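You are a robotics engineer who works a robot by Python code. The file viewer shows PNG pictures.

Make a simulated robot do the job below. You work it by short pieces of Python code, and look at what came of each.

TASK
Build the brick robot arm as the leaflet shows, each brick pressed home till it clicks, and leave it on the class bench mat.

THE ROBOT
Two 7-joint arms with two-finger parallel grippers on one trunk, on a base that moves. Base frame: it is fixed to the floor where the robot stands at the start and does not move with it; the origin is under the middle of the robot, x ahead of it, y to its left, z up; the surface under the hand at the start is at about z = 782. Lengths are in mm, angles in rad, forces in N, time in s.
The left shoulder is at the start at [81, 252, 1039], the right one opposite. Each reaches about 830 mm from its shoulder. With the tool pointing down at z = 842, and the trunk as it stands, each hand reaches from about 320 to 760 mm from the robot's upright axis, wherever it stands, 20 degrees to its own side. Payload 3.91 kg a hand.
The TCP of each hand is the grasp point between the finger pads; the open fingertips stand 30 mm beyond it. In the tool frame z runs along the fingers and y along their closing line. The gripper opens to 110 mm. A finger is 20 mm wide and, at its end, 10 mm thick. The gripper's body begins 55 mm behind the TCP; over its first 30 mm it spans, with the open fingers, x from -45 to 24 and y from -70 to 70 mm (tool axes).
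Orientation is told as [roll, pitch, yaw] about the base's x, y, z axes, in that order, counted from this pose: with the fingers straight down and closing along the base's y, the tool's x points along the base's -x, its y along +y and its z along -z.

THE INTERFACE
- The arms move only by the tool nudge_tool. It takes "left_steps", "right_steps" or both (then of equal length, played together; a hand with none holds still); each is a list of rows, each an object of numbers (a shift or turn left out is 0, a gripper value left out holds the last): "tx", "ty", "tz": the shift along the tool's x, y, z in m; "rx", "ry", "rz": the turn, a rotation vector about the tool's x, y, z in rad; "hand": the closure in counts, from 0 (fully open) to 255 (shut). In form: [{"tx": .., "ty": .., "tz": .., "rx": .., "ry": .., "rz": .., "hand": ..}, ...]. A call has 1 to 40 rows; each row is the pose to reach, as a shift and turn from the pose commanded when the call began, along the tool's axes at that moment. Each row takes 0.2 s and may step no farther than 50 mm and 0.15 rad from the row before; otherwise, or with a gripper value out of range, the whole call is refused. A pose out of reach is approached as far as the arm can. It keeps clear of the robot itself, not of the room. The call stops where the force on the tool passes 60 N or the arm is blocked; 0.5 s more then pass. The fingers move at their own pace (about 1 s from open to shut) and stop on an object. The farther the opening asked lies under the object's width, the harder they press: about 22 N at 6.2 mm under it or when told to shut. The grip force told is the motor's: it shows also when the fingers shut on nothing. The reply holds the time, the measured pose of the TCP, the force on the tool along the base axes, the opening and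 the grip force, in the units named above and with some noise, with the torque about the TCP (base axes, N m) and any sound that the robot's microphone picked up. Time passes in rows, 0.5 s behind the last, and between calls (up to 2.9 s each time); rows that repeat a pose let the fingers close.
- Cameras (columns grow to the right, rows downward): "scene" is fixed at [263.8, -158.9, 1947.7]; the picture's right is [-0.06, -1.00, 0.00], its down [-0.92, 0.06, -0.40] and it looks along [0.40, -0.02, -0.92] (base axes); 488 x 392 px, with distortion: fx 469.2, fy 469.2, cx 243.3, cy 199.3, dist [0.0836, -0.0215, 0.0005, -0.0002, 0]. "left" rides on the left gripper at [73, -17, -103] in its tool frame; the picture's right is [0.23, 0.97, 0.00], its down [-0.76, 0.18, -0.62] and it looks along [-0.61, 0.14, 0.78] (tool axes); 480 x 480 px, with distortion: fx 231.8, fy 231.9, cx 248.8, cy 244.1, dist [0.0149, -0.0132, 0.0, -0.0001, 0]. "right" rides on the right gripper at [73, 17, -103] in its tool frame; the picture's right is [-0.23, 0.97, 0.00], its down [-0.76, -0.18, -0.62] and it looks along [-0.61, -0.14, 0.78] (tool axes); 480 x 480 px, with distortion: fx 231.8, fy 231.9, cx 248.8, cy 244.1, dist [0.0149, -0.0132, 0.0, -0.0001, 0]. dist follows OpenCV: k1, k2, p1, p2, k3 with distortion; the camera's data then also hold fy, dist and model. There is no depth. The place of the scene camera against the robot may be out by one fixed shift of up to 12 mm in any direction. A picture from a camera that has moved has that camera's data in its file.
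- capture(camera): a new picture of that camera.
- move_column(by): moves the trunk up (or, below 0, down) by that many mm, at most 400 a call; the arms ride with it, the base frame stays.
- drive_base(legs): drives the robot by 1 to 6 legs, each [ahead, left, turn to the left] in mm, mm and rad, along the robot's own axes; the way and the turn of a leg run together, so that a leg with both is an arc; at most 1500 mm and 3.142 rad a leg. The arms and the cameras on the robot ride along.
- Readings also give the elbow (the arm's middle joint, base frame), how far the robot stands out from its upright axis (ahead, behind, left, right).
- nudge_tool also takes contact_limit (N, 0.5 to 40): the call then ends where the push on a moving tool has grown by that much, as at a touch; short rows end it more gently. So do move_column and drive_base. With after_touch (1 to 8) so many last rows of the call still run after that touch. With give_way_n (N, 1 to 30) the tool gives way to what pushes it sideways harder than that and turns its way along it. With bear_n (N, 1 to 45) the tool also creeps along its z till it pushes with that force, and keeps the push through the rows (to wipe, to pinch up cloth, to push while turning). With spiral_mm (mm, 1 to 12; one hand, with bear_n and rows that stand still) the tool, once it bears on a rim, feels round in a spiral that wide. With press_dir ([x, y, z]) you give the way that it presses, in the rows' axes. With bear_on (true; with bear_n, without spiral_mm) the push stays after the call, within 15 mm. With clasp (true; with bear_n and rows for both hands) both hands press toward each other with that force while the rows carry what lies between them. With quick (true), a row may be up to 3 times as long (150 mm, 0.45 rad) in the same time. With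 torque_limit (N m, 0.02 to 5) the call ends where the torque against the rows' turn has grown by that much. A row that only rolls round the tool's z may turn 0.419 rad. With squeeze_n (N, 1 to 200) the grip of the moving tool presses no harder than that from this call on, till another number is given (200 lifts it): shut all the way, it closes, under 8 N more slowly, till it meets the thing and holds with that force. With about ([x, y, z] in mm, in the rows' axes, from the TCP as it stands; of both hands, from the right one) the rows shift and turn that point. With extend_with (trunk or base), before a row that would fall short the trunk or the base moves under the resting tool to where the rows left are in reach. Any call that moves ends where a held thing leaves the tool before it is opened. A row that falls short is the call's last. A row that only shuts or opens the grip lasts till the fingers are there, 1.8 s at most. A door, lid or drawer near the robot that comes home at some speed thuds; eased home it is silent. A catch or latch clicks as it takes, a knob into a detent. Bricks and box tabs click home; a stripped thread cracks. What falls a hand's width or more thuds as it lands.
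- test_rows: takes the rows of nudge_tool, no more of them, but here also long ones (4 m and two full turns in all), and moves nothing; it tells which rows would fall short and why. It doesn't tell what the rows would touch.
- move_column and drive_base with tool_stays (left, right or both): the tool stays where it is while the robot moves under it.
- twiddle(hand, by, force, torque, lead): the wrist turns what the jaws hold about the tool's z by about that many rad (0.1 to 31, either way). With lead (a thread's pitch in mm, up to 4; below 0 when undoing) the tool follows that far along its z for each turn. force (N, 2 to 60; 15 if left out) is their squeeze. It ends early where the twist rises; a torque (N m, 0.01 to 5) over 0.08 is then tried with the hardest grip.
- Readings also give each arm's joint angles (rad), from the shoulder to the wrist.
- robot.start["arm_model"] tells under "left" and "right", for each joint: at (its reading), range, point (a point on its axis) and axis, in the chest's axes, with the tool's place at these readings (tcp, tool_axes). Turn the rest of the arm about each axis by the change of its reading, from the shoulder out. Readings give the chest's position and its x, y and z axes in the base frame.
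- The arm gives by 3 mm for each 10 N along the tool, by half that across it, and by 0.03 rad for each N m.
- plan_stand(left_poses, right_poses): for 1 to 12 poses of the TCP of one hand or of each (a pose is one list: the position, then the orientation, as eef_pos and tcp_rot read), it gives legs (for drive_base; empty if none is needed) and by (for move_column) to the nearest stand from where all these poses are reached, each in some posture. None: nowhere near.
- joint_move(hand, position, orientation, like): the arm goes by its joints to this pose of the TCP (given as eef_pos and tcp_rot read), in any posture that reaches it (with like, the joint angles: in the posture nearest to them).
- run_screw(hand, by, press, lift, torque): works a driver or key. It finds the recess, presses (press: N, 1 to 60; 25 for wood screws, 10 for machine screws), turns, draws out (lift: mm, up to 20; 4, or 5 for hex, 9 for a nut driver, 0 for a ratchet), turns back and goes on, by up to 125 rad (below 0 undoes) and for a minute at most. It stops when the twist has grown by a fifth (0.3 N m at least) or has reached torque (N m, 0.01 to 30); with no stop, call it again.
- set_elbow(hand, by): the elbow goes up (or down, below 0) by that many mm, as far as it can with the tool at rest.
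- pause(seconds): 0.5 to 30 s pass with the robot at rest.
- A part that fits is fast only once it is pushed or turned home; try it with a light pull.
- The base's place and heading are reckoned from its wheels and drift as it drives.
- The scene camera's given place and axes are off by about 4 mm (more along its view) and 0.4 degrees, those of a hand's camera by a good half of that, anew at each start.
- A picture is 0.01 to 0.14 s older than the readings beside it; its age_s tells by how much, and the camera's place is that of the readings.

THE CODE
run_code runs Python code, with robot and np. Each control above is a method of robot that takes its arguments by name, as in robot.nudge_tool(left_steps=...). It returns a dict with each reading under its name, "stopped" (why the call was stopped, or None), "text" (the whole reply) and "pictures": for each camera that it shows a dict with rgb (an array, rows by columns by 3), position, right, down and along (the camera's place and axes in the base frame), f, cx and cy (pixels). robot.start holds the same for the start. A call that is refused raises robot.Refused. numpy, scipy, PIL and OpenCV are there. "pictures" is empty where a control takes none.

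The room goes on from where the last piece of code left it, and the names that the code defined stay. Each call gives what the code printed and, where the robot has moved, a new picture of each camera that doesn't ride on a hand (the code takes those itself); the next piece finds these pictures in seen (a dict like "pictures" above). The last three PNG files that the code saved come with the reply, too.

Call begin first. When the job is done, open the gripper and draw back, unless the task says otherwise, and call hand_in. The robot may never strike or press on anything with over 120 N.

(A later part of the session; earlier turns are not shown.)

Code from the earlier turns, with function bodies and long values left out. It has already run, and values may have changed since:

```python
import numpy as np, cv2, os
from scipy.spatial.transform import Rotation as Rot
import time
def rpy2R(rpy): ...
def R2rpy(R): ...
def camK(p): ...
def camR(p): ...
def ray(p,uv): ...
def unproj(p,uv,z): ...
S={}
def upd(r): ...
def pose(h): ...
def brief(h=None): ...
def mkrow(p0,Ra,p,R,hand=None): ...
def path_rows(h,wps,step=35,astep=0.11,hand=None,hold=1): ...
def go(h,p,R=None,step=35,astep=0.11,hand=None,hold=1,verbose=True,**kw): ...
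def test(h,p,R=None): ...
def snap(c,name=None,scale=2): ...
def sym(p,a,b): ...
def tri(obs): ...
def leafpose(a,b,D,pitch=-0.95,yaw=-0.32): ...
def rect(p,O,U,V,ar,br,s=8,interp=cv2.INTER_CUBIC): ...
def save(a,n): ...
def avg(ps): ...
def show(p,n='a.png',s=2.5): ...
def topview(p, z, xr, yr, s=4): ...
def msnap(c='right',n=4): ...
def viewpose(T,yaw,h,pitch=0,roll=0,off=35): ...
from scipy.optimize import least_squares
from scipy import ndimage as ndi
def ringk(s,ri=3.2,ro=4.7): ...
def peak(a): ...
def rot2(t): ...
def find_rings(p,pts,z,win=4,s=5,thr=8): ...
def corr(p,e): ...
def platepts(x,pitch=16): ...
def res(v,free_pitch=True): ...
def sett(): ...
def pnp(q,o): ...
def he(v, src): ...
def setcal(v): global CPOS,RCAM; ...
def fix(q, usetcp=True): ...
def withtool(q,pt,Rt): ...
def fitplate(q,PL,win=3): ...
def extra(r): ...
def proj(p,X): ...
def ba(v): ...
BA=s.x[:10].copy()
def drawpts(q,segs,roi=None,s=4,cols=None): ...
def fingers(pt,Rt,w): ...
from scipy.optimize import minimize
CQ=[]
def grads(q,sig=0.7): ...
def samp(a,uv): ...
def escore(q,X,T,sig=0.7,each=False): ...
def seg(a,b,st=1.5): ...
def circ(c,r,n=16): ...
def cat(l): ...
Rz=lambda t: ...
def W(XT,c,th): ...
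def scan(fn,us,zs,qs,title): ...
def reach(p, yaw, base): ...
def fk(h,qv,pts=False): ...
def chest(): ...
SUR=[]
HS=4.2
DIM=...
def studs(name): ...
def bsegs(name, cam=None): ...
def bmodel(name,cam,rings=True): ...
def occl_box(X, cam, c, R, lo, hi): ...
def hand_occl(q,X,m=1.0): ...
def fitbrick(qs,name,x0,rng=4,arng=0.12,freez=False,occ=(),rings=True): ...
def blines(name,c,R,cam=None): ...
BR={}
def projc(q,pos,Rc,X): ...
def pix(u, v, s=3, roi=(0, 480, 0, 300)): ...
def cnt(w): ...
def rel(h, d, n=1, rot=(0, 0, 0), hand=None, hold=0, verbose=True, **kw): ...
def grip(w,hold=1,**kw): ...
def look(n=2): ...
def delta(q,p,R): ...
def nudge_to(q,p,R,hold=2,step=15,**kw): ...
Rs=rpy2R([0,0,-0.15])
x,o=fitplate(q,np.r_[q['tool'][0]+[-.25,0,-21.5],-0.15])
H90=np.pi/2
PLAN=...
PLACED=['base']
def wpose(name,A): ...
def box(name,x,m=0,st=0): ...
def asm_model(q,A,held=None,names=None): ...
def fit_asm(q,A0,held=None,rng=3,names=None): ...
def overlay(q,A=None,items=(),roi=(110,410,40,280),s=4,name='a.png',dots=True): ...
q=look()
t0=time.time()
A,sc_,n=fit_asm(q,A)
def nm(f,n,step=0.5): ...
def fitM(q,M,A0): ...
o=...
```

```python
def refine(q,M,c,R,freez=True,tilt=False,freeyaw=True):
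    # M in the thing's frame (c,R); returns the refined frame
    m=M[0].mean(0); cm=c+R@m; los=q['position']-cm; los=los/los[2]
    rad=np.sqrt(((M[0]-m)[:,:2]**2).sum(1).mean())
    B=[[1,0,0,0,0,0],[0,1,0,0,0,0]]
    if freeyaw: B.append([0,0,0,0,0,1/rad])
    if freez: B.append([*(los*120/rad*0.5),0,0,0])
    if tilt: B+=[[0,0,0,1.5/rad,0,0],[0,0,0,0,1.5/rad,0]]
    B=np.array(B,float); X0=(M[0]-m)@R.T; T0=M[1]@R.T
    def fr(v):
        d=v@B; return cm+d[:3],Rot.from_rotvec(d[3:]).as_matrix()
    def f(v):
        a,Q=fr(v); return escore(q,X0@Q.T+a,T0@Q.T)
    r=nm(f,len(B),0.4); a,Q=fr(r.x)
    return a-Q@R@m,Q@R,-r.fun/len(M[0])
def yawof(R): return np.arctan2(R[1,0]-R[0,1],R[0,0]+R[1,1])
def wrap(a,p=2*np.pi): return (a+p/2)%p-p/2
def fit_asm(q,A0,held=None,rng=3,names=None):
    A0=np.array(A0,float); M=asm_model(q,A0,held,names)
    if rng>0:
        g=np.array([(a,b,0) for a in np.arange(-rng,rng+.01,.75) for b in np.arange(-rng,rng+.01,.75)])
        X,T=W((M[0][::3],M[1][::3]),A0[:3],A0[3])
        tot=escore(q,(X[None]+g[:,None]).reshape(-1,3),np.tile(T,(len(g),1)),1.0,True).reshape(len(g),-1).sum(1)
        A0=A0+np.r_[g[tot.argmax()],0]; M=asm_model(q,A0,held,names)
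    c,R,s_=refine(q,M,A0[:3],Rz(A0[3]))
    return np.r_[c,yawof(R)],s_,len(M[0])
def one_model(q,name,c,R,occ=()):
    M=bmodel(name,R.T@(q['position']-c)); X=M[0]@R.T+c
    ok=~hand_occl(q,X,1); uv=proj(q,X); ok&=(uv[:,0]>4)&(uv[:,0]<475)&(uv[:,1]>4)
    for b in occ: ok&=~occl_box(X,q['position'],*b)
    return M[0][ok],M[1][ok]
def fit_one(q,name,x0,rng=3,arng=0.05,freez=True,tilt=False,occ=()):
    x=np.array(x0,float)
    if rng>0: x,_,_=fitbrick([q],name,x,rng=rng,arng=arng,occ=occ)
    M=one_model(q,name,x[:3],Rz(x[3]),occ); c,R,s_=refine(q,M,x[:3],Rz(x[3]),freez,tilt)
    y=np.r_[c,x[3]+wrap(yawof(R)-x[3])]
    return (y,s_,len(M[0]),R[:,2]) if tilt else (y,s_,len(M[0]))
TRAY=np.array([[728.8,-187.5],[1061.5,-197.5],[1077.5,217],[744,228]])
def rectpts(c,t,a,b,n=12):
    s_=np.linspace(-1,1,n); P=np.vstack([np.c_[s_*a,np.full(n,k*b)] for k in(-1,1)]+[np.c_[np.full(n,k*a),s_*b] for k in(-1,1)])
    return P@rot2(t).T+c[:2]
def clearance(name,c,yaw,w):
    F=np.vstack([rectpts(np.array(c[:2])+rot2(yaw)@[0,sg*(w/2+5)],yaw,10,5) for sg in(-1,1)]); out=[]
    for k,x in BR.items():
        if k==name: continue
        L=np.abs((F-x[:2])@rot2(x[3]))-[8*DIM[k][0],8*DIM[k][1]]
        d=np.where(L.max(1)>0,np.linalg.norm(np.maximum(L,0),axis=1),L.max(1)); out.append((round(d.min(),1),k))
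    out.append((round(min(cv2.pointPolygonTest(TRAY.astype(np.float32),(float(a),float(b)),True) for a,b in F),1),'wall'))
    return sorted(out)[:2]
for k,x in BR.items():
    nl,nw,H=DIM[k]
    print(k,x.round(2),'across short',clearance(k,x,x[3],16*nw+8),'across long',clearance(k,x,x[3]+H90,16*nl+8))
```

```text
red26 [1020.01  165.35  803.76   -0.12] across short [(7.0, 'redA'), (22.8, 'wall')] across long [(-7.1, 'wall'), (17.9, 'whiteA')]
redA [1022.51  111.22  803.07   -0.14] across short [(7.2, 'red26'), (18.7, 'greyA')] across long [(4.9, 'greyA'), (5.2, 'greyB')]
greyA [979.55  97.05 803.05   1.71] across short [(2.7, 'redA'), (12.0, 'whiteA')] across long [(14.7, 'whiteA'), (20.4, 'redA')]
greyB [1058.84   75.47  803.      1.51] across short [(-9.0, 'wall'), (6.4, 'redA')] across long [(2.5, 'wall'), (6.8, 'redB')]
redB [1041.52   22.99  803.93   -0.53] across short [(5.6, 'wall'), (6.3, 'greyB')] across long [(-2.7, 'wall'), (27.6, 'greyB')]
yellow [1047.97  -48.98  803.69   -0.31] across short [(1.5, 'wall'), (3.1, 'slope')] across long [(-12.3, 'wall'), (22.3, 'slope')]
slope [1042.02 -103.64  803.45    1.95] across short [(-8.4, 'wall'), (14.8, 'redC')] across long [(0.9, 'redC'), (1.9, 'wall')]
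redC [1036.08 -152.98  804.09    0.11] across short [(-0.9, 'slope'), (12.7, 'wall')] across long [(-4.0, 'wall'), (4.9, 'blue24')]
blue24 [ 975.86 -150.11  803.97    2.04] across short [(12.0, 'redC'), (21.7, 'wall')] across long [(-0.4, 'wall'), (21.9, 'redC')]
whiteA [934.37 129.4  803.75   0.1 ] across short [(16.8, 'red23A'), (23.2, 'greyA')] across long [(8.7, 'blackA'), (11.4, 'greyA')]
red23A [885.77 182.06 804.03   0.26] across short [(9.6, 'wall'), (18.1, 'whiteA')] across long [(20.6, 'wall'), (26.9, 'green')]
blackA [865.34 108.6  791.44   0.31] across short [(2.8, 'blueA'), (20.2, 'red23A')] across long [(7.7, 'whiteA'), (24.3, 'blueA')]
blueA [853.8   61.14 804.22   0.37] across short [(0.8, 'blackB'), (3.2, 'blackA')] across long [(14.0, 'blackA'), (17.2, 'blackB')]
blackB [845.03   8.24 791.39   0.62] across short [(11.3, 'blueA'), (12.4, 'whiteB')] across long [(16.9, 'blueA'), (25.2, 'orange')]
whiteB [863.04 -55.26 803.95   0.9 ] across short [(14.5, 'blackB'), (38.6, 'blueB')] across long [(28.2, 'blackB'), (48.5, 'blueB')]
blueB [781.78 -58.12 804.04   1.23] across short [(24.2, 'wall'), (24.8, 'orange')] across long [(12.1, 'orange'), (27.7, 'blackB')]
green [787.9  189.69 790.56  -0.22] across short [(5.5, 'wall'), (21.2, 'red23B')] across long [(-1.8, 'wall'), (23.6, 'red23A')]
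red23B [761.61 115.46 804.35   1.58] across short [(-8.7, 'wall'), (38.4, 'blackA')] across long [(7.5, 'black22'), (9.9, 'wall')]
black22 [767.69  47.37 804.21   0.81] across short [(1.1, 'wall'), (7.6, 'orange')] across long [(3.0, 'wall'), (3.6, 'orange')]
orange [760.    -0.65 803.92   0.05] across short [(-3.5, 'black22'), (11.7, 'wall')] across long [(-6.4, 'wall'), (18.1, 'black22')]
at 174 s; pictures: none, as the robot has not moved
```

```python
def topz(): return A[2]+max(PLAN[k][2] for k in PLACED)+HS
def travel(p,R,hand=None,zsafe=None,hold=2):
    # up, across, down; zsafe is for the TCP
    p0,Ra=pose('right'); p=np.array(p,float)
    zs=zsafe or max(875,topz()+30+15+30)
    near=lambda x: np.hypot(*(x[:2]-A[:2]))<190
    if zsafe is None and not(near(p0) or near(p)): zs=875
    zs=max(zs,p[2])
    y0=R2rpy(Ra)[2]; y1=R2rpy(R)[2]
    y0=y0-2*np.pi*(y0>1.2); y1=y1-2*np.pi*(y1>1.2)
    wps=[]
    if p0[2]<zs-2: wps.append((np.r_[p0[:2],zs],Ra))
    z0=max(zs,p0[2]); 
    if abs(y1-y0)>2.5: wps.append((np.r_[(p0[:2]+p[:2])/2,(z0+zs)/2],rpy2R([0,0,(y0+y1)/2])))
    wps.append((np.r_[p[:2],zs],R))
    if p[2]<zs-1: wps.append((np.r_[p[:2],zs],R)); wps.append((p,R))
    rows=path_rows('right',wps,step=30,astep=0.13,hand=hand,hold=hold)
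    assert len(rows)<=40,len(rows)
    t=robot.test_rows(right_steps=rows)['text']
    assert 'every row' in t,t
    r=upd(robot.nudge_tool(right_steps=rows)); extra(r); brief('right'); return r
def hover(name,yaw,w,off=(0,0),ztip=813):
    # off: TCP offset from the piece's middle along (heading, closing line)
    global G
    x=BR[name]; k=np.round((yaw-x[3])/H90)
    G=dict(name=name,k=k,off=np.array(off,float),w=w)
    yaw=x[3]+k*H90
    travel(np.r_[x[:2]+rot2(yaw)@G['off'],ztip+30],rpy2R([0,0,yaw]),hand=cnt(w),hold=4)
    return aim()
def tray_occ(name): return [box(k,x) for k,x in BR.items() if k!=name and np.hypot(*(x[:2]-BR[name][:2]))<110]
def aim(move=True,rng=3):
    name=G['name']
    q=look(); x,s_,n=fit_one(q,name,BR[name],rng=rng,occ=tray_occ(name))
    print(name,'was',BR[name],'now',x,round(s_,2),n); BR[name]=x
    yaw=x[3]+G['k']*H90; p=np.r_[x[:2]+rot2(yaw)@G['off'],q['tool'][0][2]]; R=rpy2R([0,0,yaw])
    G['gap']=q['tool'][0][2]-30-x[2]
    print('delta',*delta(q,p,R),'tips over top',round(G['gap'],2),clearance(name,p,yaw,G['w']))
    G['q']=q; G['d']=delta(q,p,R)
    overlay(q,None,[(name,x)],roi=(150,350,90,270),s=5)
    return q
q=hover('blackB',0.62,33)
```

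```text
right pos [846.4   7.5 842.5] rot [-0.001  0.004  0.625] F [0.  0.4 0.1] w 33.1 g 0.1 t 177.7 stop None
blackB was [845.028   8.245 791.387   0.623] now [845.147   7.891 788.998   0.615] 4.92 326
delta [-0.974  0.429  0.   ] [ 0.003 -0.001 -0.009] tips over top 23.81 [(13.2, 'blueA'), (15.5, 'whiteB')]
at 178 s; pictures: scene, a.png
```

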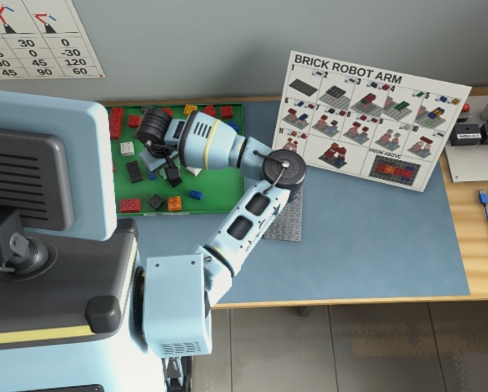

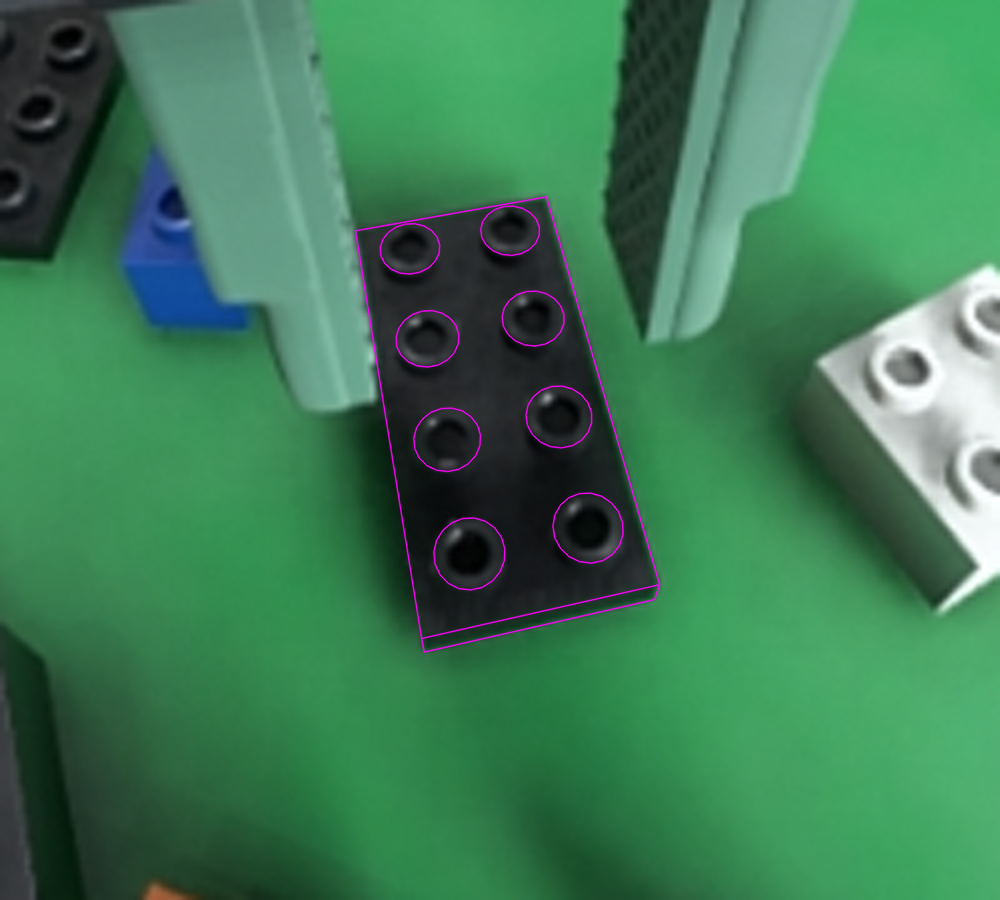

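```python
GAM=1.0
def grads(q,sig=0.7):
    key=('g',sig,GAM)
    if key not in q:
        im=((np.asarray(q['rgb'],np.float32)+2)/255)**GAM*255
        gx=ndi.gaussian_filter(im,(sig,sig,0),order=(0,1,0)); gy=ndi.gaussian_filter(im,(sig,sig,0),order=(1,0,0))
        up=lambda a: cv2.resize(a,None,fx=3,fy=3,interpolation=cv2.INTER_CUBIC)
        q[key]=(up(gx),up(gy))
    return q[key]
for GAM in (0.5,1.0,1.5,2.2):
    print(GAM,[(k,(fit_one(q,k,BR[k],rng=2,occ=tray_occ(k))[0]-[0,0,DIM[k][2],0]).round(3).tolist()) for k in('blackB','whiteB','black22','blueB')])
GAM=1.0
```

```text
0.5 [('blackB', [845.149, 7.9, 782.581, 0.615]), ('whiteB', [862.31, -55.963, 784.58, 0.925]), ('black22', [767.045, 47.655, 782.343, 0.805]), ('blueB', [781.225, -58.943, 782.725, 1.211])]
1.0 [('blackB', [845.084, 7.86, 782.764, 0.615]), ('whiteB', [862.406, -56.009, 784.414, 0.926]), ('black22', [767.059, 47.628, 782.399, 0.805]), ('blueB', [781.235, -59.008, 782.66, 1.21])]
1.5 [('blackB', [845.01, 7.822, 782.964, 0.616]), ('whiteB', [862.554, -56.073, 784.165, 0.927]), ('black22', [767.074, 47.589, 782.488, 0.805]), ('blueB', [781.256, -59.084, 782.435, 1.21])]
2.2 [('blackB', [844.825, 7.735, 783.413, 0.616]), ('whiteB', [862.729, -56.146, 783.888, 0.928]), ('black22', [767.091, 47.522, 782.634, 0.804]), ('blueB', [781.27, -59.119, 782.406, 1.21])]
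at 178 s; pictures: none, as the robot has not moved
```

```python
GAM=2.0; ZF=784.0
for k in BR: BR[k][2]=ZF+DIM[k][2]
d,rv=G['d']
rel('right',d+[0,0,-15],n=3,rot=rv,hand=cnt(28.5),hold=3)
q=aim(rng=1)
d,rv=G['d']
rel('right',d,n=1,rot=rv,hold=1)
rel('right',[0,0,-12],n=15,contact_limit=3)
q=aim(rng=1)
```

```text
right pos [844.6   6.5 828.4] rot [-0.002  0.002  0.616] F [-0.1 -0.1  0.3] w 28.1 g 0.0 t 179.0 stop None
blackB was [845.147   7.891 790.4     0.615] now [844.277   7.452 789.      0.619] 2.92 335
delta [-0.439  0.157  0.   ] [ 0.004 -0.     0.004] tips over top 9.08 [(13.9, 'blueA'), (15.6, 'whiteB')]
right pos [845.7   7.2 828.8] rot [ 0.004 -0.003  0.616] F [0.  0.1 0.3] w 28.1 g 0.0 t 179.6 stop None
right pos [844.7   7.7 821. ] rot [ 0.002 -0.003  0.616] F [0.1 0.4 0.2] w 28.1 g 0.0 t 182.6 stop stopped in row 12 (right hand): the force on the tool changed by as much as was asked; the commanded pose now lies on the row's line, as far along as the tool got
   >> stopped in row 12 (right hand): the force on the tool changed by as much as was asked; the commanded pose now lies on the row's line, as far along as the tool got
blackB was [844.277   7.452 789.      0.619] now [844.212   8.672 789.73    0.621] 2.86 299
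delta [-0.154  1.035  0.   ] [-0.004  0.001  0.005] tips over top 1.53 [(12.8, 'blueA'), (16.7, 'whiteB')]
at 183 s; pictures: scene, a.png
```

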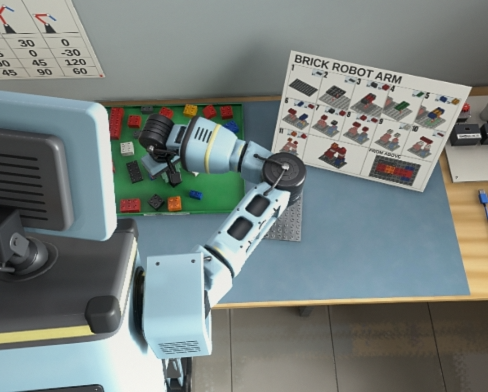

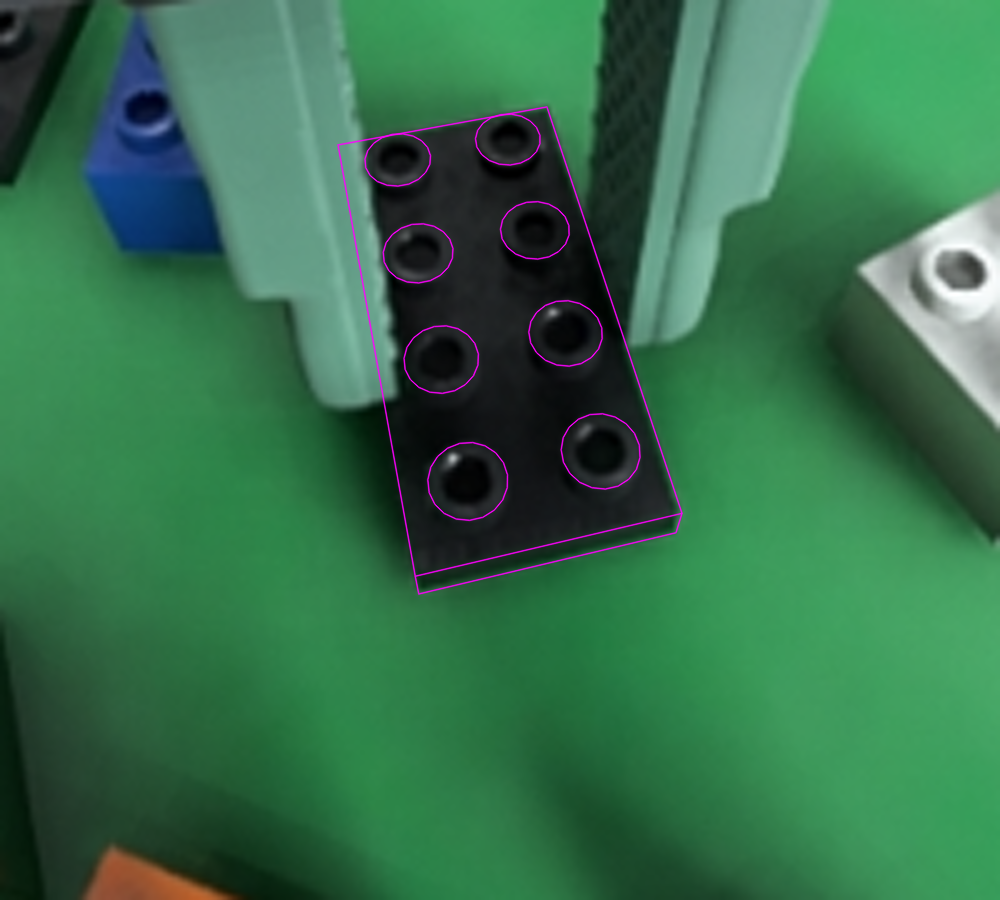

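```python
def held_world(q):
    pt,Rt=q['tool']; c=pt+Rt@HD['c']; R=Rt@HD['R']; return c,R
def inhand(q,x0=None,tilt=False,rng=2,freez=True,store=True):
    name=HD['name']; pt,Rt=q['tool']
    if x0 is None: c,R=held_world(q); x0=np.r_[c,yawof(R)]
    r=fit_one(q,name,x0,rng=rng,arng=0.05 if rng else 0,tilt=tilt,freez=freez); x=r[0]
    ct=Rt.T@(x[:3]-pt); yw=wrap(x[3]-R2rpy(Rt)[2])
    print('in hand',ct.round(2),'yaw',round(yw,4),'score',round(r[1],2),r[2],('tilt',(Rt.T@r[3]).round(3)) if tilt else '')
    if store: HD['c']=ct; HD['R']=Rt.T@Rz(x[3])
    return x
d,rv=G['d']
rel('right',d+[0,0,0.2],n=1,rot=[0,0,rv[2]],hold=1)
grip(0,hold=2)
HD=dict(name='blackB')
q=look(3); x=inhand(q,BR['blackB'])
rel('right',[0,0,25],n=4,hold=2)
q=look(3); x=inhand(q); inhand(q,tilt=True,store=False)
overlay(q,None,[('blackB',x)],roi=(150,350,90,270),s=5)
```

```text
right pos [845.4   8.  821.2] rot [ 0.004 -0.002  0.624] F [-1.1 -0.2  0.2] w 28.1 g 0.1 t 183.2 stop None
right pos [845.5   7.9 821.2] rot [ 0.004 -0.002  0.624] F [-0.5 -0.3  0.6] w 24.8 g 21.9 t 184.2 stop None
in hand [-0.48  0.28 31.33] yaw -0.0019 score 2.85 280 
right pos [844.8   8.1 846.9] rot [ 0.006 -0.002  0.624] F [ 0.   0.4 -0.1] w 24.8 g 21.7 t 185.6 stop None
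in hand [-0.79  0.29 31.66] yaw -0.0011 score 3.35 282 
in hand [-1.    0.14 32.23] yaw -0.0002 score 3.38 281 ('tilt', array([ 0.014, -0.013, -1.   ]))
at 186 s; pictures: scene, a.png
```

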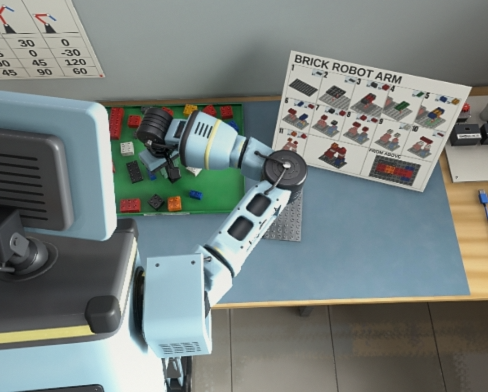

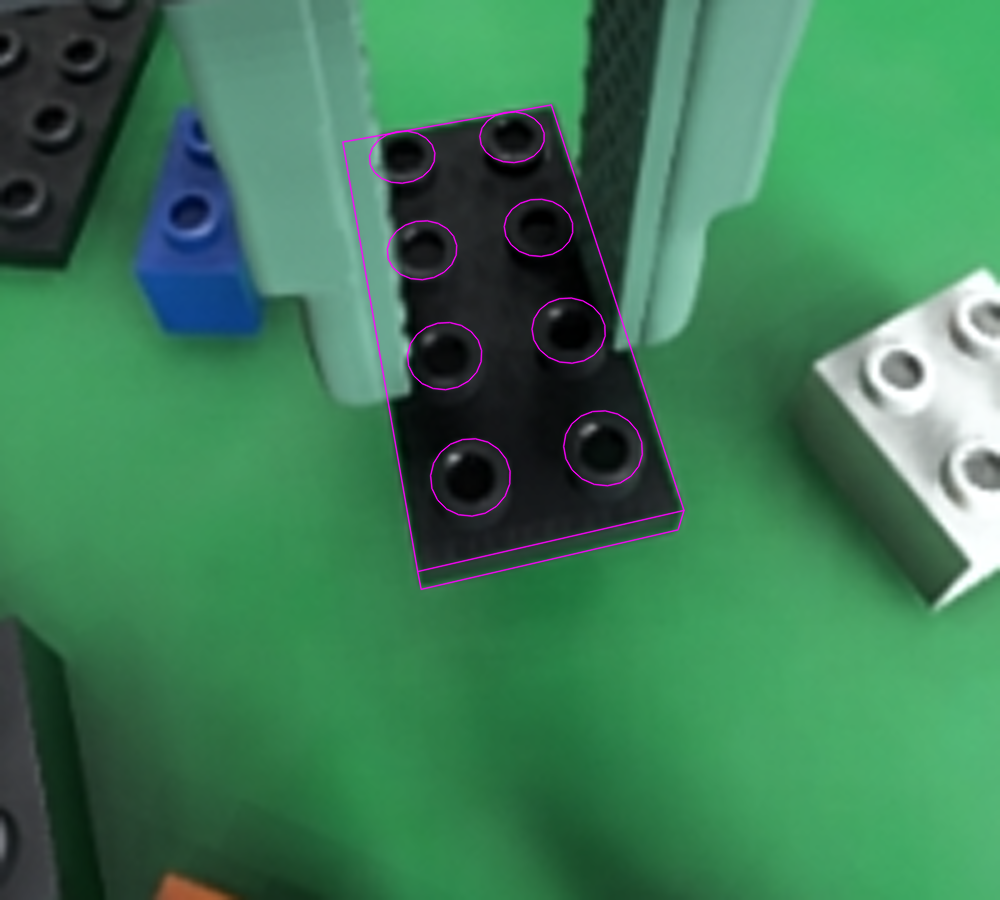

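```python
def want(A,lift,side=(0,0)):
    name=HD['name']; x=wpose(name,A); c=x[:3]+[0,0,lift]+Rz(A[3])@[side[0],side[1],0]
    R=Rz(x[3]+HD['k']*H90)@HD['R'].T
    return c-R@HD['c'],R
def choose(toolyaw):
    name=HD['name']; nl,nw,_=DIM[name]
    ks=[0] if name=='slope' else (range(4) if nl==nw else (0,2)); best=[]
    for k in ks:
        HD['k']=k; best.append((abs(wrap(R2rpy(want(A,0)[1])[2]-toolyaw)),k))
    HD['k']=min(best)[1]; return min(best)[0]
def measure(pic=True,rng=2,n=2):
    global A
    q=look(n); c,R=held_world(q); hx=np.r_[c,yawof(R)]
    A,s_,m=fit_asm(q,A,(HD['name'],hx),rng=rng)
    x=wpose(HD['name'],A); e=Rz(A[3]).T@(c-x[:3]); ey=wrap(hx[3]-x[3]-HD['k']*H90); tl=Rz(A[3]).T@R[:,2]
    print('A',A.round(3),round(s_,1),m,'| off u,v',e[:2].round(2),'above seat',round(e[2],2),'yaw',round(ey,4),'tilt',tl[:2].round(3))
    if pic: overlay(q,A,[(HD['name'],hx)],roi=(130,370,60,280),s=4)
    return q,e,ey
def servo(lift,side=(0,0),tol=0.25,its=4,q=None):
    for i in range(its+1):
        if q is None or i>0: q,e,ey=measure(pic=False)
        p,R=want(A,lift,side); d,rv=delta(q,p,R)
        if (np.linalg.norm(d[:2])<tol and abs(d[2])<0.8 and abs(rv[2])<0.007 and np.linalg.norm(rv[:2])<0.009) or i==its: break
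        rel('right',d,n=max(1,int(np.ceil(np.linalg.norm(d)/5))),rot=rv,hold=2,verbose=False)
        if S['stopped'] or abs(S['right_contact_force'][2])>3: brief('right'); break
    return q
def carry(toolyaw,lift=HS+10):
    print('heading error',choose(toolyaw))
    p,R=want(A,lift); travel(p,R,hold=3)
    return measure(rng=4)
q,e,ey=carry(-0.15)
inhand(q,store=False)
```

```text
heading error 0.0018036945134549676
right pos [ 747.  -309.6  839. ] rot [ 0.004 -0.004 -0.159] F [-0.1 -0.1 -0.4] w 24.8 g 22.4 t 189.5 stop None
A [ 721.797 -290.413  787.563   -0.153] 7.8 1040 | off u,v [-2.85  0.32] above seat 13.66 yaw -0.0073 tilt [-0.002  0.001]
in hand [-0.78 -0.05 34.48] yaw -0.0015 score 3.29 282
at 190 s; pictures: scene, a.png
```

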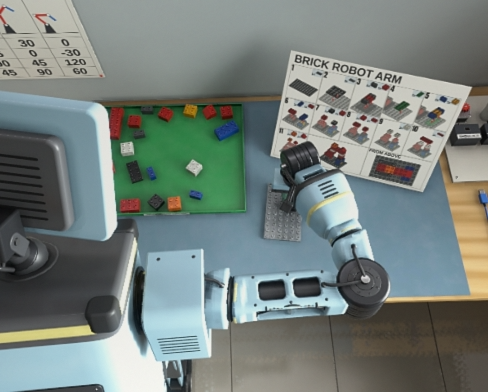

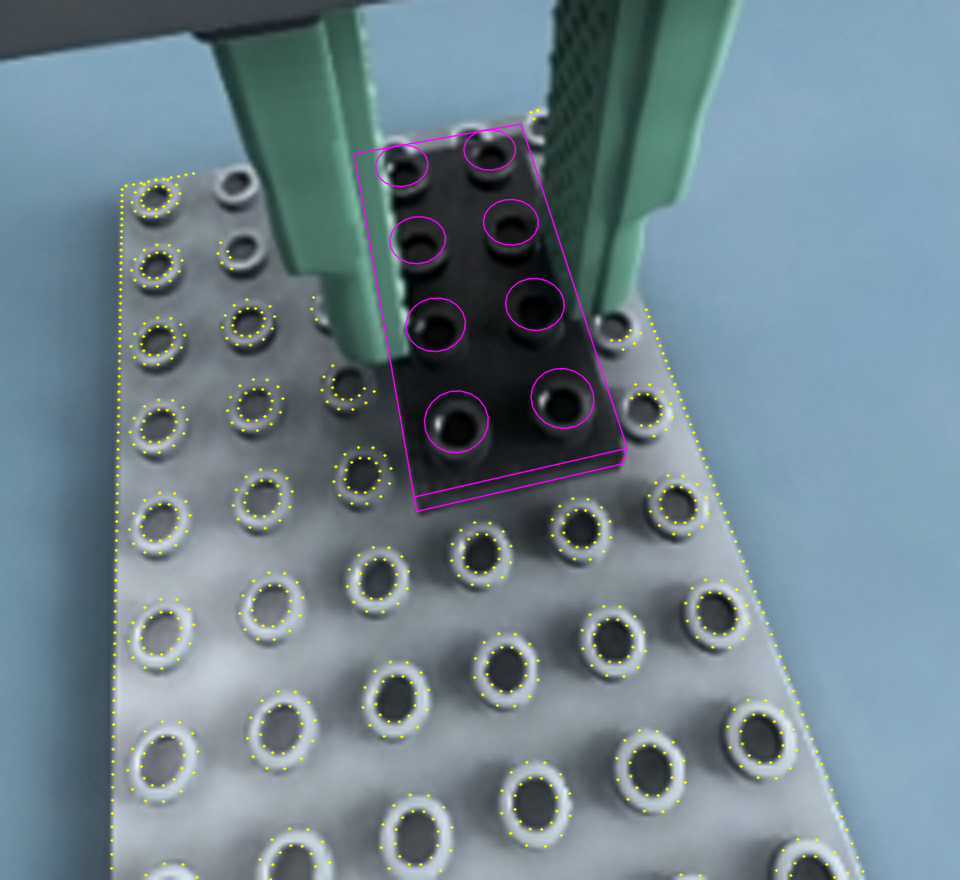

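```python
x=inhand(q,store=False); inhand(q,x,tilt=True,store=False,rng=0)
overlay(q,None,[('blackB',x)],roi=(190,310,130,250),s=8)
a=q['rgb'][130:250,190:310][::-1,::-1]; save(cv2.resize(255*(a/255)**0.55,None,fx=8,fy=8,interpolation=cv2.INTER_CUBIC),'b.png')
```

```text
in hand [-0.78 -0.05 34.48] yaw -0.0015 score 3.29 282 
in hand [-1.08 -0.07 35.04] yaw -0.0003 score 3.35 282 ('tilt', array([ 0.014, -0.016, -1.   ]))
at 190 s; pictures: a.png, b.png
```

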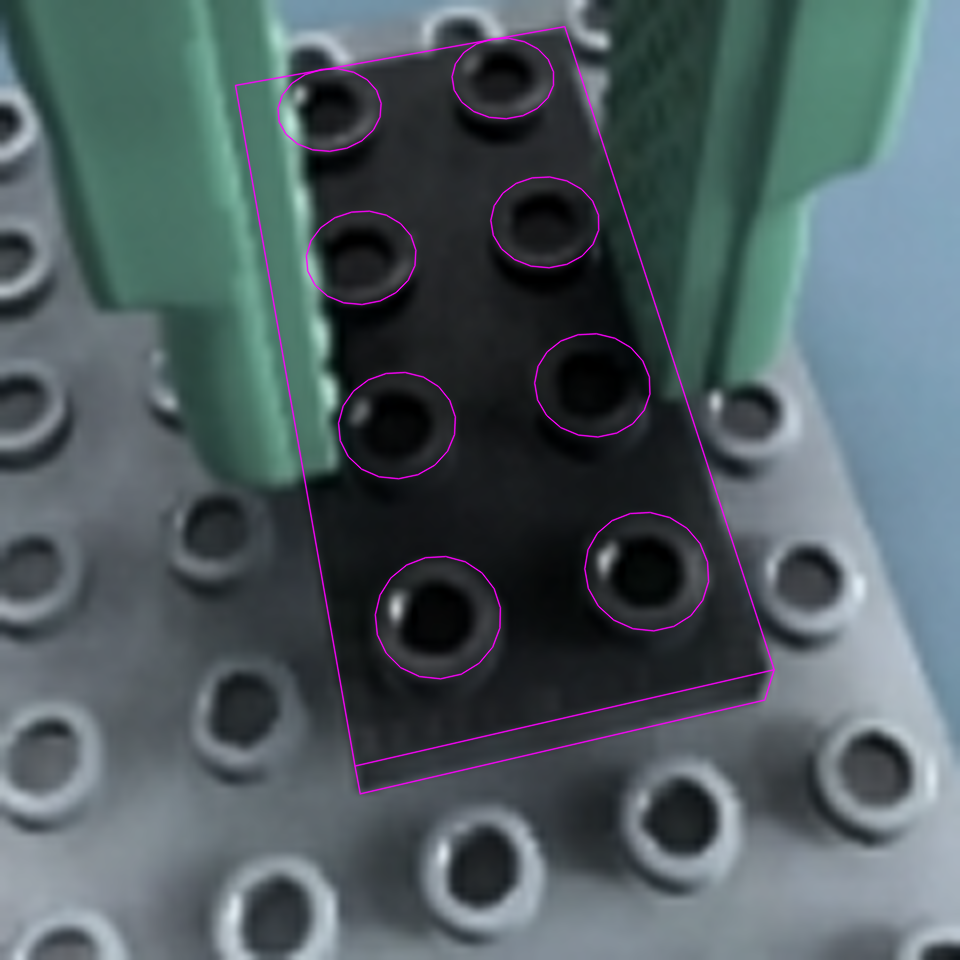

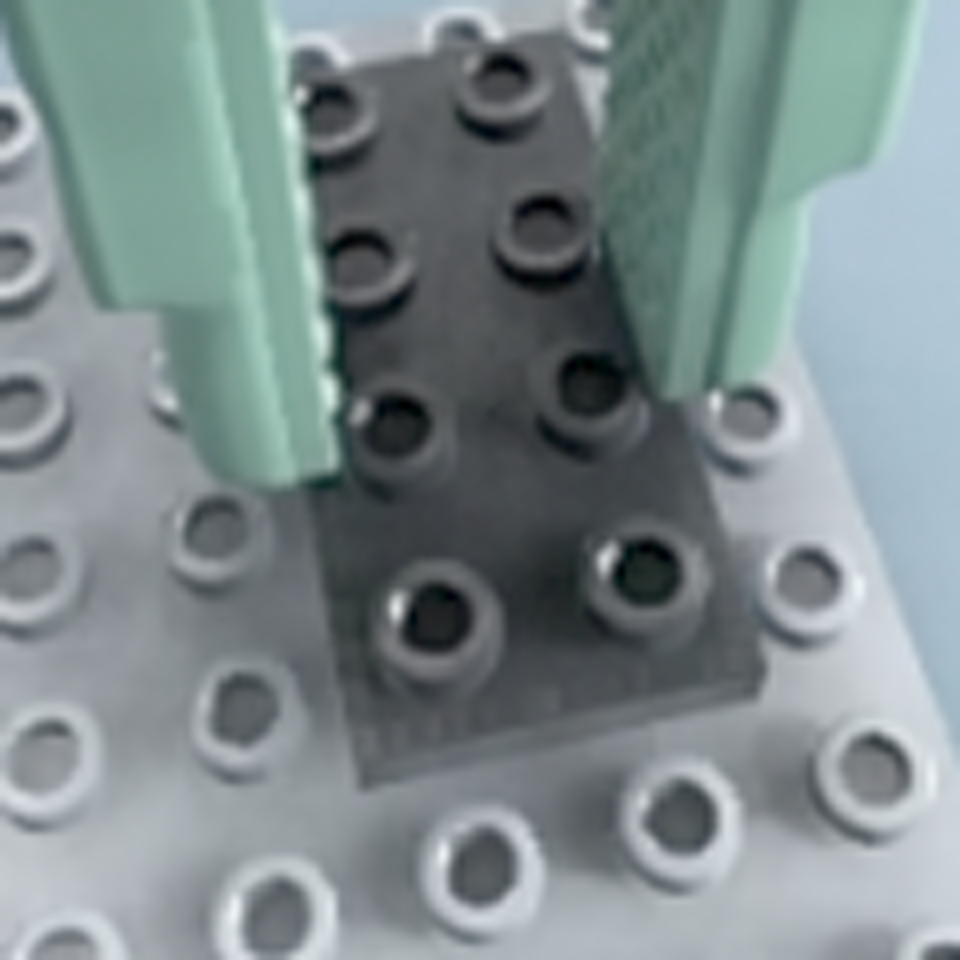

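```python
G0=0.8
def escore(q,X,T,sig=0.7,each=False):
    uv=proj(q,X); t=proj(q,X+0.2*T)-uv; t/=np.linalg.norm(t,axis=1,keepdims=True)+1e-9
    gx,gy=grads(q,sig)
    g=np.linalg.norm(-samp(gx,uv)*t[:,1:2]+samp(gy,uv)*t[:,0:1],axis=1)
    ok=(uv[:,0]>2)&(uv[:,0]<477)&(uv[:,1]>2)&(uv[:,1]<477)
    g=np.log(1+g/G0)*ok*2
    return g if each else g.sum()
def grads(q,sig=0.7):
    key=('g',sig,GAM)
    if key not in q:
        im=((np.asarray(q['rgb'],np.float32)+2)/255)**GAM*255
        im=cv2.resize(im,None,fx=3,fy=3,interpolation=cv2.INTER_CUBIC); s3=sig*3*0.7
        im=cv2.GaussianBlur(im,(0,0),s3)
        q[key]=(cv2.Sobel(im,-1,1,0,ksize=1)*1.5,cv2.Sobel(im,-1,0,1,ksize=1)*1.5)
    return q[key]
def clearg(qs):
    for z in qs:
        for k in [k for k in z if isinstance(k,tuple)]: del z[k]
clearg(CQ+SUR+[q,G['q']])
# heights from the calibration views (old frame: stud tops of the base at 796.15)
def zscan(name,x,qs):
    nl,nw,H=DIM[name]; a=8*nl-.1;b=8*nw-.1; zs=np.arange(-24,7,.2); out=np.zeros(len(zs)); out2=out.copy()
    for z_ in qs:
        cam=Rz(x[3]).T@(z_['position']-x[:3]); C=[(a,b),(-a,b),(-a,-b),(a,-b)]
        m=[cam[1]-b,-a-cam[0],-b-cam[1],cam[0]-a]
        for k in range(4):
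            if m[k]>70:
                X,T=W(seg((*C[k],0),(*C[(k+1)%4],0)),x[:3],x[3]); ok=~hand_occl(z_,X,3)
                if ok.sum()>5: out+=np.array([escore(z_,X[ok]+[0,0,z],T[ok]) for z in zs])
    pk=[i for i in range(1,len(zs)-1) if out[i]>out[i-1] and out[i]>=out[i+1]]; pk=sorted(pk,key=lambda i:-out[i])[:4]
    print(name,x.round(2),[(round(zs[i],1),int(out[i])) for i in pk])
for k,x0 in (('whiteB',[860.3,-59.3,804.5,0.92]),('blueB',[779,-62,804.5,1.21]),('blackB',[842.7,4.3,792,0.615]),('orange',[757.5,-4.3,804.5,0.05]),('base',[820.34,-141.64,791.95,-0.0601])):
    x,s_,n=fitbrick(CQ[::2],k,x0,rng=2 if k!='base' else 0,arng=0,freez=True); zscan(k,x,CQ)
clearg(CQ)
x=inhand(q,store=False); inhand(q,x,tilt=True,store=False,rng=0)
overlay(q,None,[('blackB',x)],roi=(190,310,130,250),s=8)
```

```text
whiteB [860.33 -59.3  804.77   0.91] [(-18.6, 2377), (-0.6, 2000), (-12.8, 1653), (-12.4, 1652)]
blueB [778.61 -62.04 804.73   1.22] [(-0.2, 2211), (-18.8, 1916), (6.6, 1405)]
blackB [842.26   4.55 791.71   0.61] [(-6.0, 3117), (-0.0, 2118)]
orange [756.74  -4.4  804.28   0.06] [(-0.0, 2860), (-18.4, 2783), (1.4, 2549), (5.4, 1790)]
base [ 820.38 -141.67  791.86   -0.06] [(0.6, 3601), (-6.4, 2212), (6.6, 2153), (-16.8, 1939)]
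in hand [-0.74 -0.03 34.38] yaw -0.0032 score 4.98 282 
in hand [-0.99 -0.04 34.9 ] yaw -0.0015 score 5.04 282 ('tilt', array([ 0.009, -0.004, -1.   ]))
at 190 s; pictures: a.png
```

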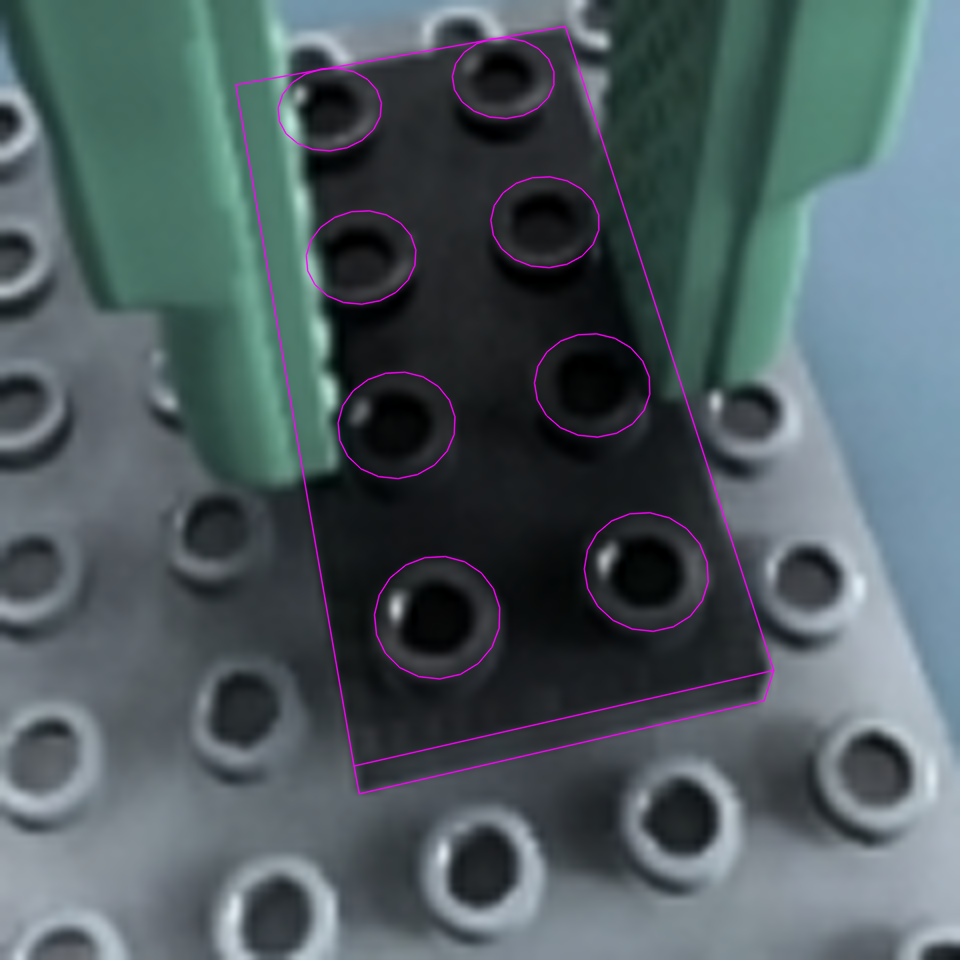

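```python
x=inhand(q); c,R=held_world(q); A,s_,m=fit_asm(q,A,('blackB',x),rng=1)
p,R=want(A,HS+2); d,rv=delta(q,p,R); print(d,rv)
rel('right',d,n=2,rot=rv,hold=2)
q=look(); inhand(q,rng=2); q,e,ey=measure()
```

```text
in hand [-0.74 -0.03 34.38] yaw -0.0032 score 4.98 282 
[ 2.871 -0.466 -4.756] [0.    0.    0.009]
right pos [ 750.9 -310.3  833.5] rot [ 0.004 -0.005 -0.147] F [-0.4 -0.3 -0.3] w 24.8 g 22.1 t 190.4 stop None
in hand [-0.81  0.01 34.65] yaw -0.0017 score 4.99 281 
A [ 721.72  -290.189  786.574   -0.15 ] 8.7 1027 | off u,v [0.89 0.36] above seat 5.68 yaw 0.0007 tilt [-0.  0.]
at 190 s; pictures: scene, a.png
```

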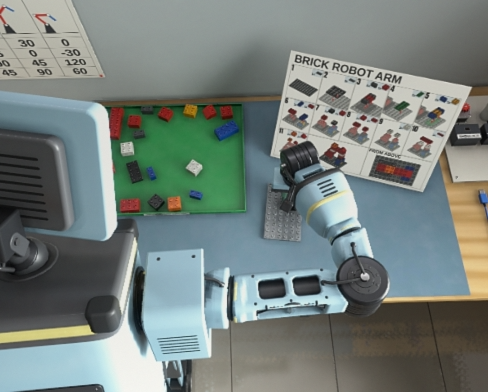

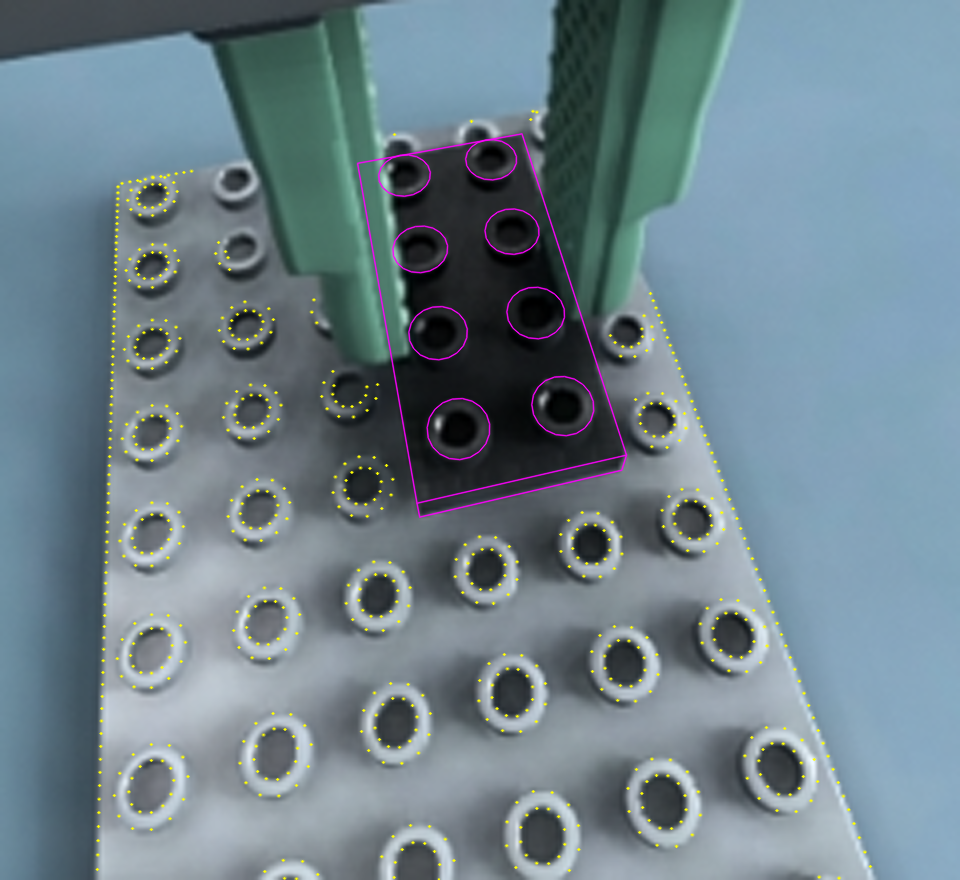

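```python
rel('right',Rz(A[3])@[-0.7,-0.36,0],n=1,hold=1)
q=look(); inhand(q,rng=0); q,e,ey=measure(pic=False,rng=0)
rel('right',[0,0,-7],n=10,contact_limit=3)
q=look(); inhand(q,rng=2); q,e,ey=measure(rng=0)
```

```text
right pos [ 750.8 -310.4  833.6] rot [ 0.004 -0.005 -0.147] F [ 0.7 -0.1  0.2] w 24.8 g 22.3 t 190.9 stop None
in hand [-0.79  0.03 34.56] yaw -0.0007 score 4.76 281 
A [ 721.71  -290.231  786.628   -0.15 ] 8.8 1016 | off u,v [0.71 0.35] above seat 5.81 yaw 0.0017 tilt [-0.  0.]
right pos [ 750.  -311.   830.4] rot [ 0.004 -0.005 -0.149] F [0.7 0.7 0.4] w 24.8 g 21.9 t 193.0 stop stopped in row 8 (right hand): the force on the tool changed by as much as was asked; the commanded pose now lies on the row's line, as far along as the tool got
   >> stopped in row 8 (right hand): the force on the tool changed by as much as was asked; the commanded pose now lies on the row's line, as far along as the tool got
in hand [-0.96 -0.02 34.18] yaw -0.0018 score 4.99 282 
A [ 720.983 -290.107  787.531   -0.149] 9.0 1047 | off u,v [ 0.4 -0.1] above seat 2.68 yaw -0.0022 tilt [-0.  0.]
at 193 s; pictures: scene, a.png
```

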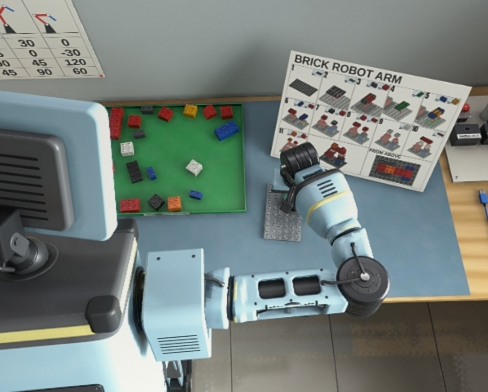

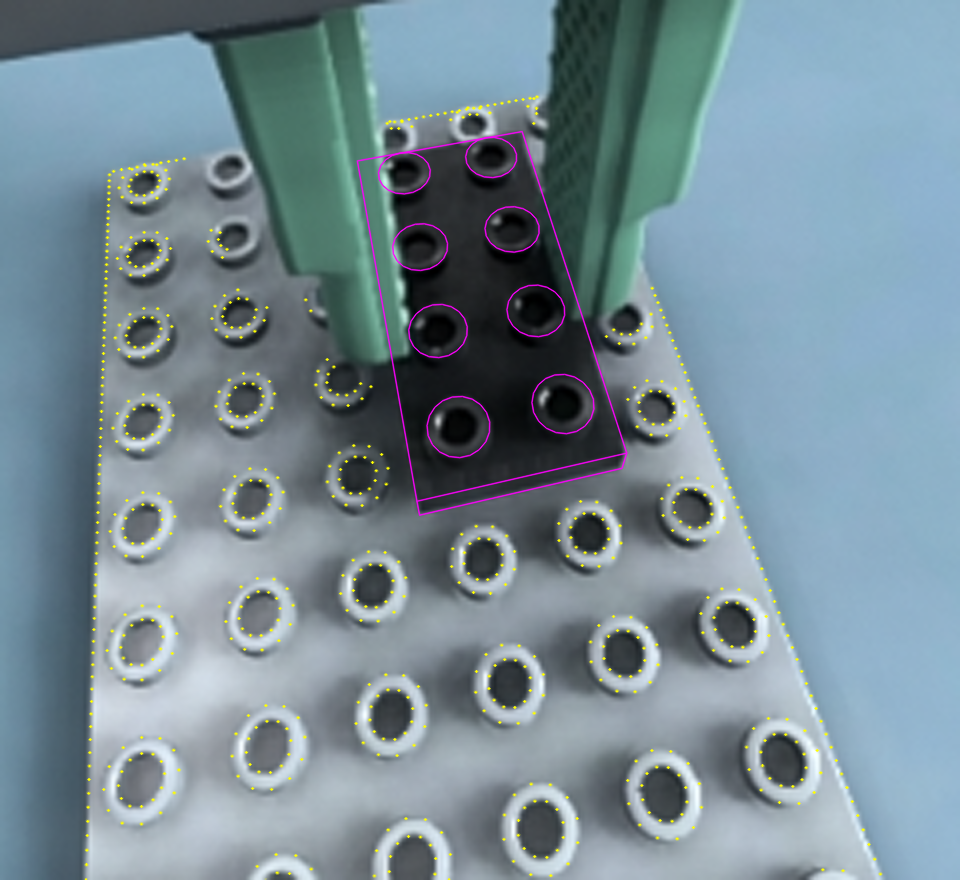

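```python
r=rel('right',[0,0,0],n=6,bear_n=20)
print(r['text'])
q=look(); HD['c'][2]-=2; inhand(q,rng=2); q,e,ey=measure(rng=1)
```

```text
right pos [ 750.5 -311.   825.3] rot [ 0.005 -0.008 -0.152] F [-2.5  1.7 15. ] w 24.8 g 21.8 t 194.5 stop None
clock: 194.5
left_eef_pos: [799.5, 476.4, 1160.6]
left_tcp_rot: [0.0, -0.002, 0.302]
left_contact_force: [-0.6, 0.2, -0.3]
left_mean force: [-0.12, 0.19, 0.17]
left_moment: [-0.01, -0.03, -0.02]
left_width: 110.1
left_gripper_force: 0.1
left_joint angles: [2.862, 0.878, -1.58, 1.745, -0.991, 2.004, -1.85]
left_elbow: [627.8, 687.1, 1206.7]
right_eef_pos: [750.5, -311.0, 825.3]
right_tcp_rot: [0.005, -0.008, -0.152]
right_contact_force: [-2.5, 1.7, 15.0]
right_mean force: [-1.42, 1.98, 13.73]
right_moment: [0.09, 0.04, 0.01]
right_width: 24.8
right_gripper_force: 21.8
right_joint angles: [1.812, 1.684, -1.382, 2.018, -1.597, 1.417, -2.646]
right_elbow: [452.4, -388.9, 1059.9]
right joints allow a turn about the tool's z of: [5.585, -0.349]
trunk travel left (down, up): [-314.0, 200.0]
robot x, y, heading: [373.5, 199.5, 0.007]
stands out: [475.0, 314.0, 558.0, 647.0]
chest position: [438.2, 199.6, 1061.8]
chest axes: [[0.8405, 0.0053, -0.5418], [-0.007, 1.0, -0.001], [0.5418, 0.0047, 0.8405]]
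in hand [-0.82 -0.   32.82] yaw -0.0023 score 4.74 280 
A [ 721.241 -289.93   786.666   -0.151] 8.5 1032 | off u,v [ 0.5  -0.08] above seat -0.33 yaw -0.0018 tilt [-0.  0.]
at 195 s; pictures: scene, a.png
```

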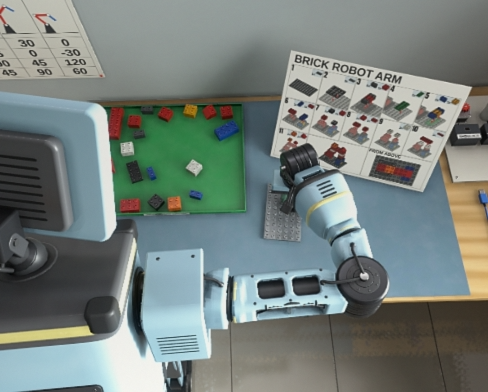

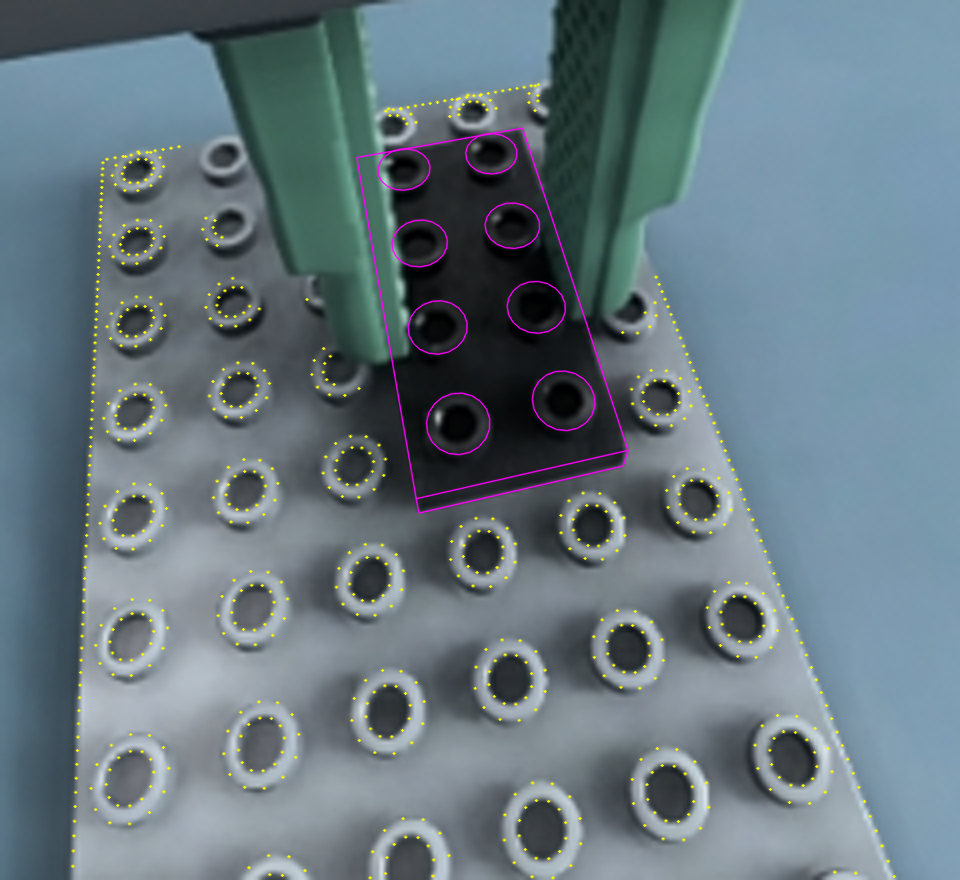

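```python
r=rel('right',[0,0,0],n=10,bear_n=35)
print(S.get('right_mean force'),S['right_moment'],[k for k in r if k not in robot.start])
q=look(); inhand(q,rng=2); q,e,ey=measure(rng=1)
```

```text
right pos [ 750.7 -310.9  824.3] rot [ 0.001 -0.013 -0.152] F [-5.3  1.5 34.9] w 24.6 g 22.3 t 196.7 stop None
   >> heard: click
[-4.25, 1.33, 32.44] [0.02, 0.21, 0.0] ['left_mean force', 'right_mean force', "right joints allow a turn about the tool's z of", 'heard']
in hand [-0.62  0.   31.49] yaw -0.0014 score 4.74 280 
A [ 722.256 -290.335  786.931   -0.15 ] 9.0 1028 | off u,v [ 0.41 -0.05] above seat -0.41 yaw -0.0013 tilt [0. 0.]
at 197 s; pictures: scene, a.png
```

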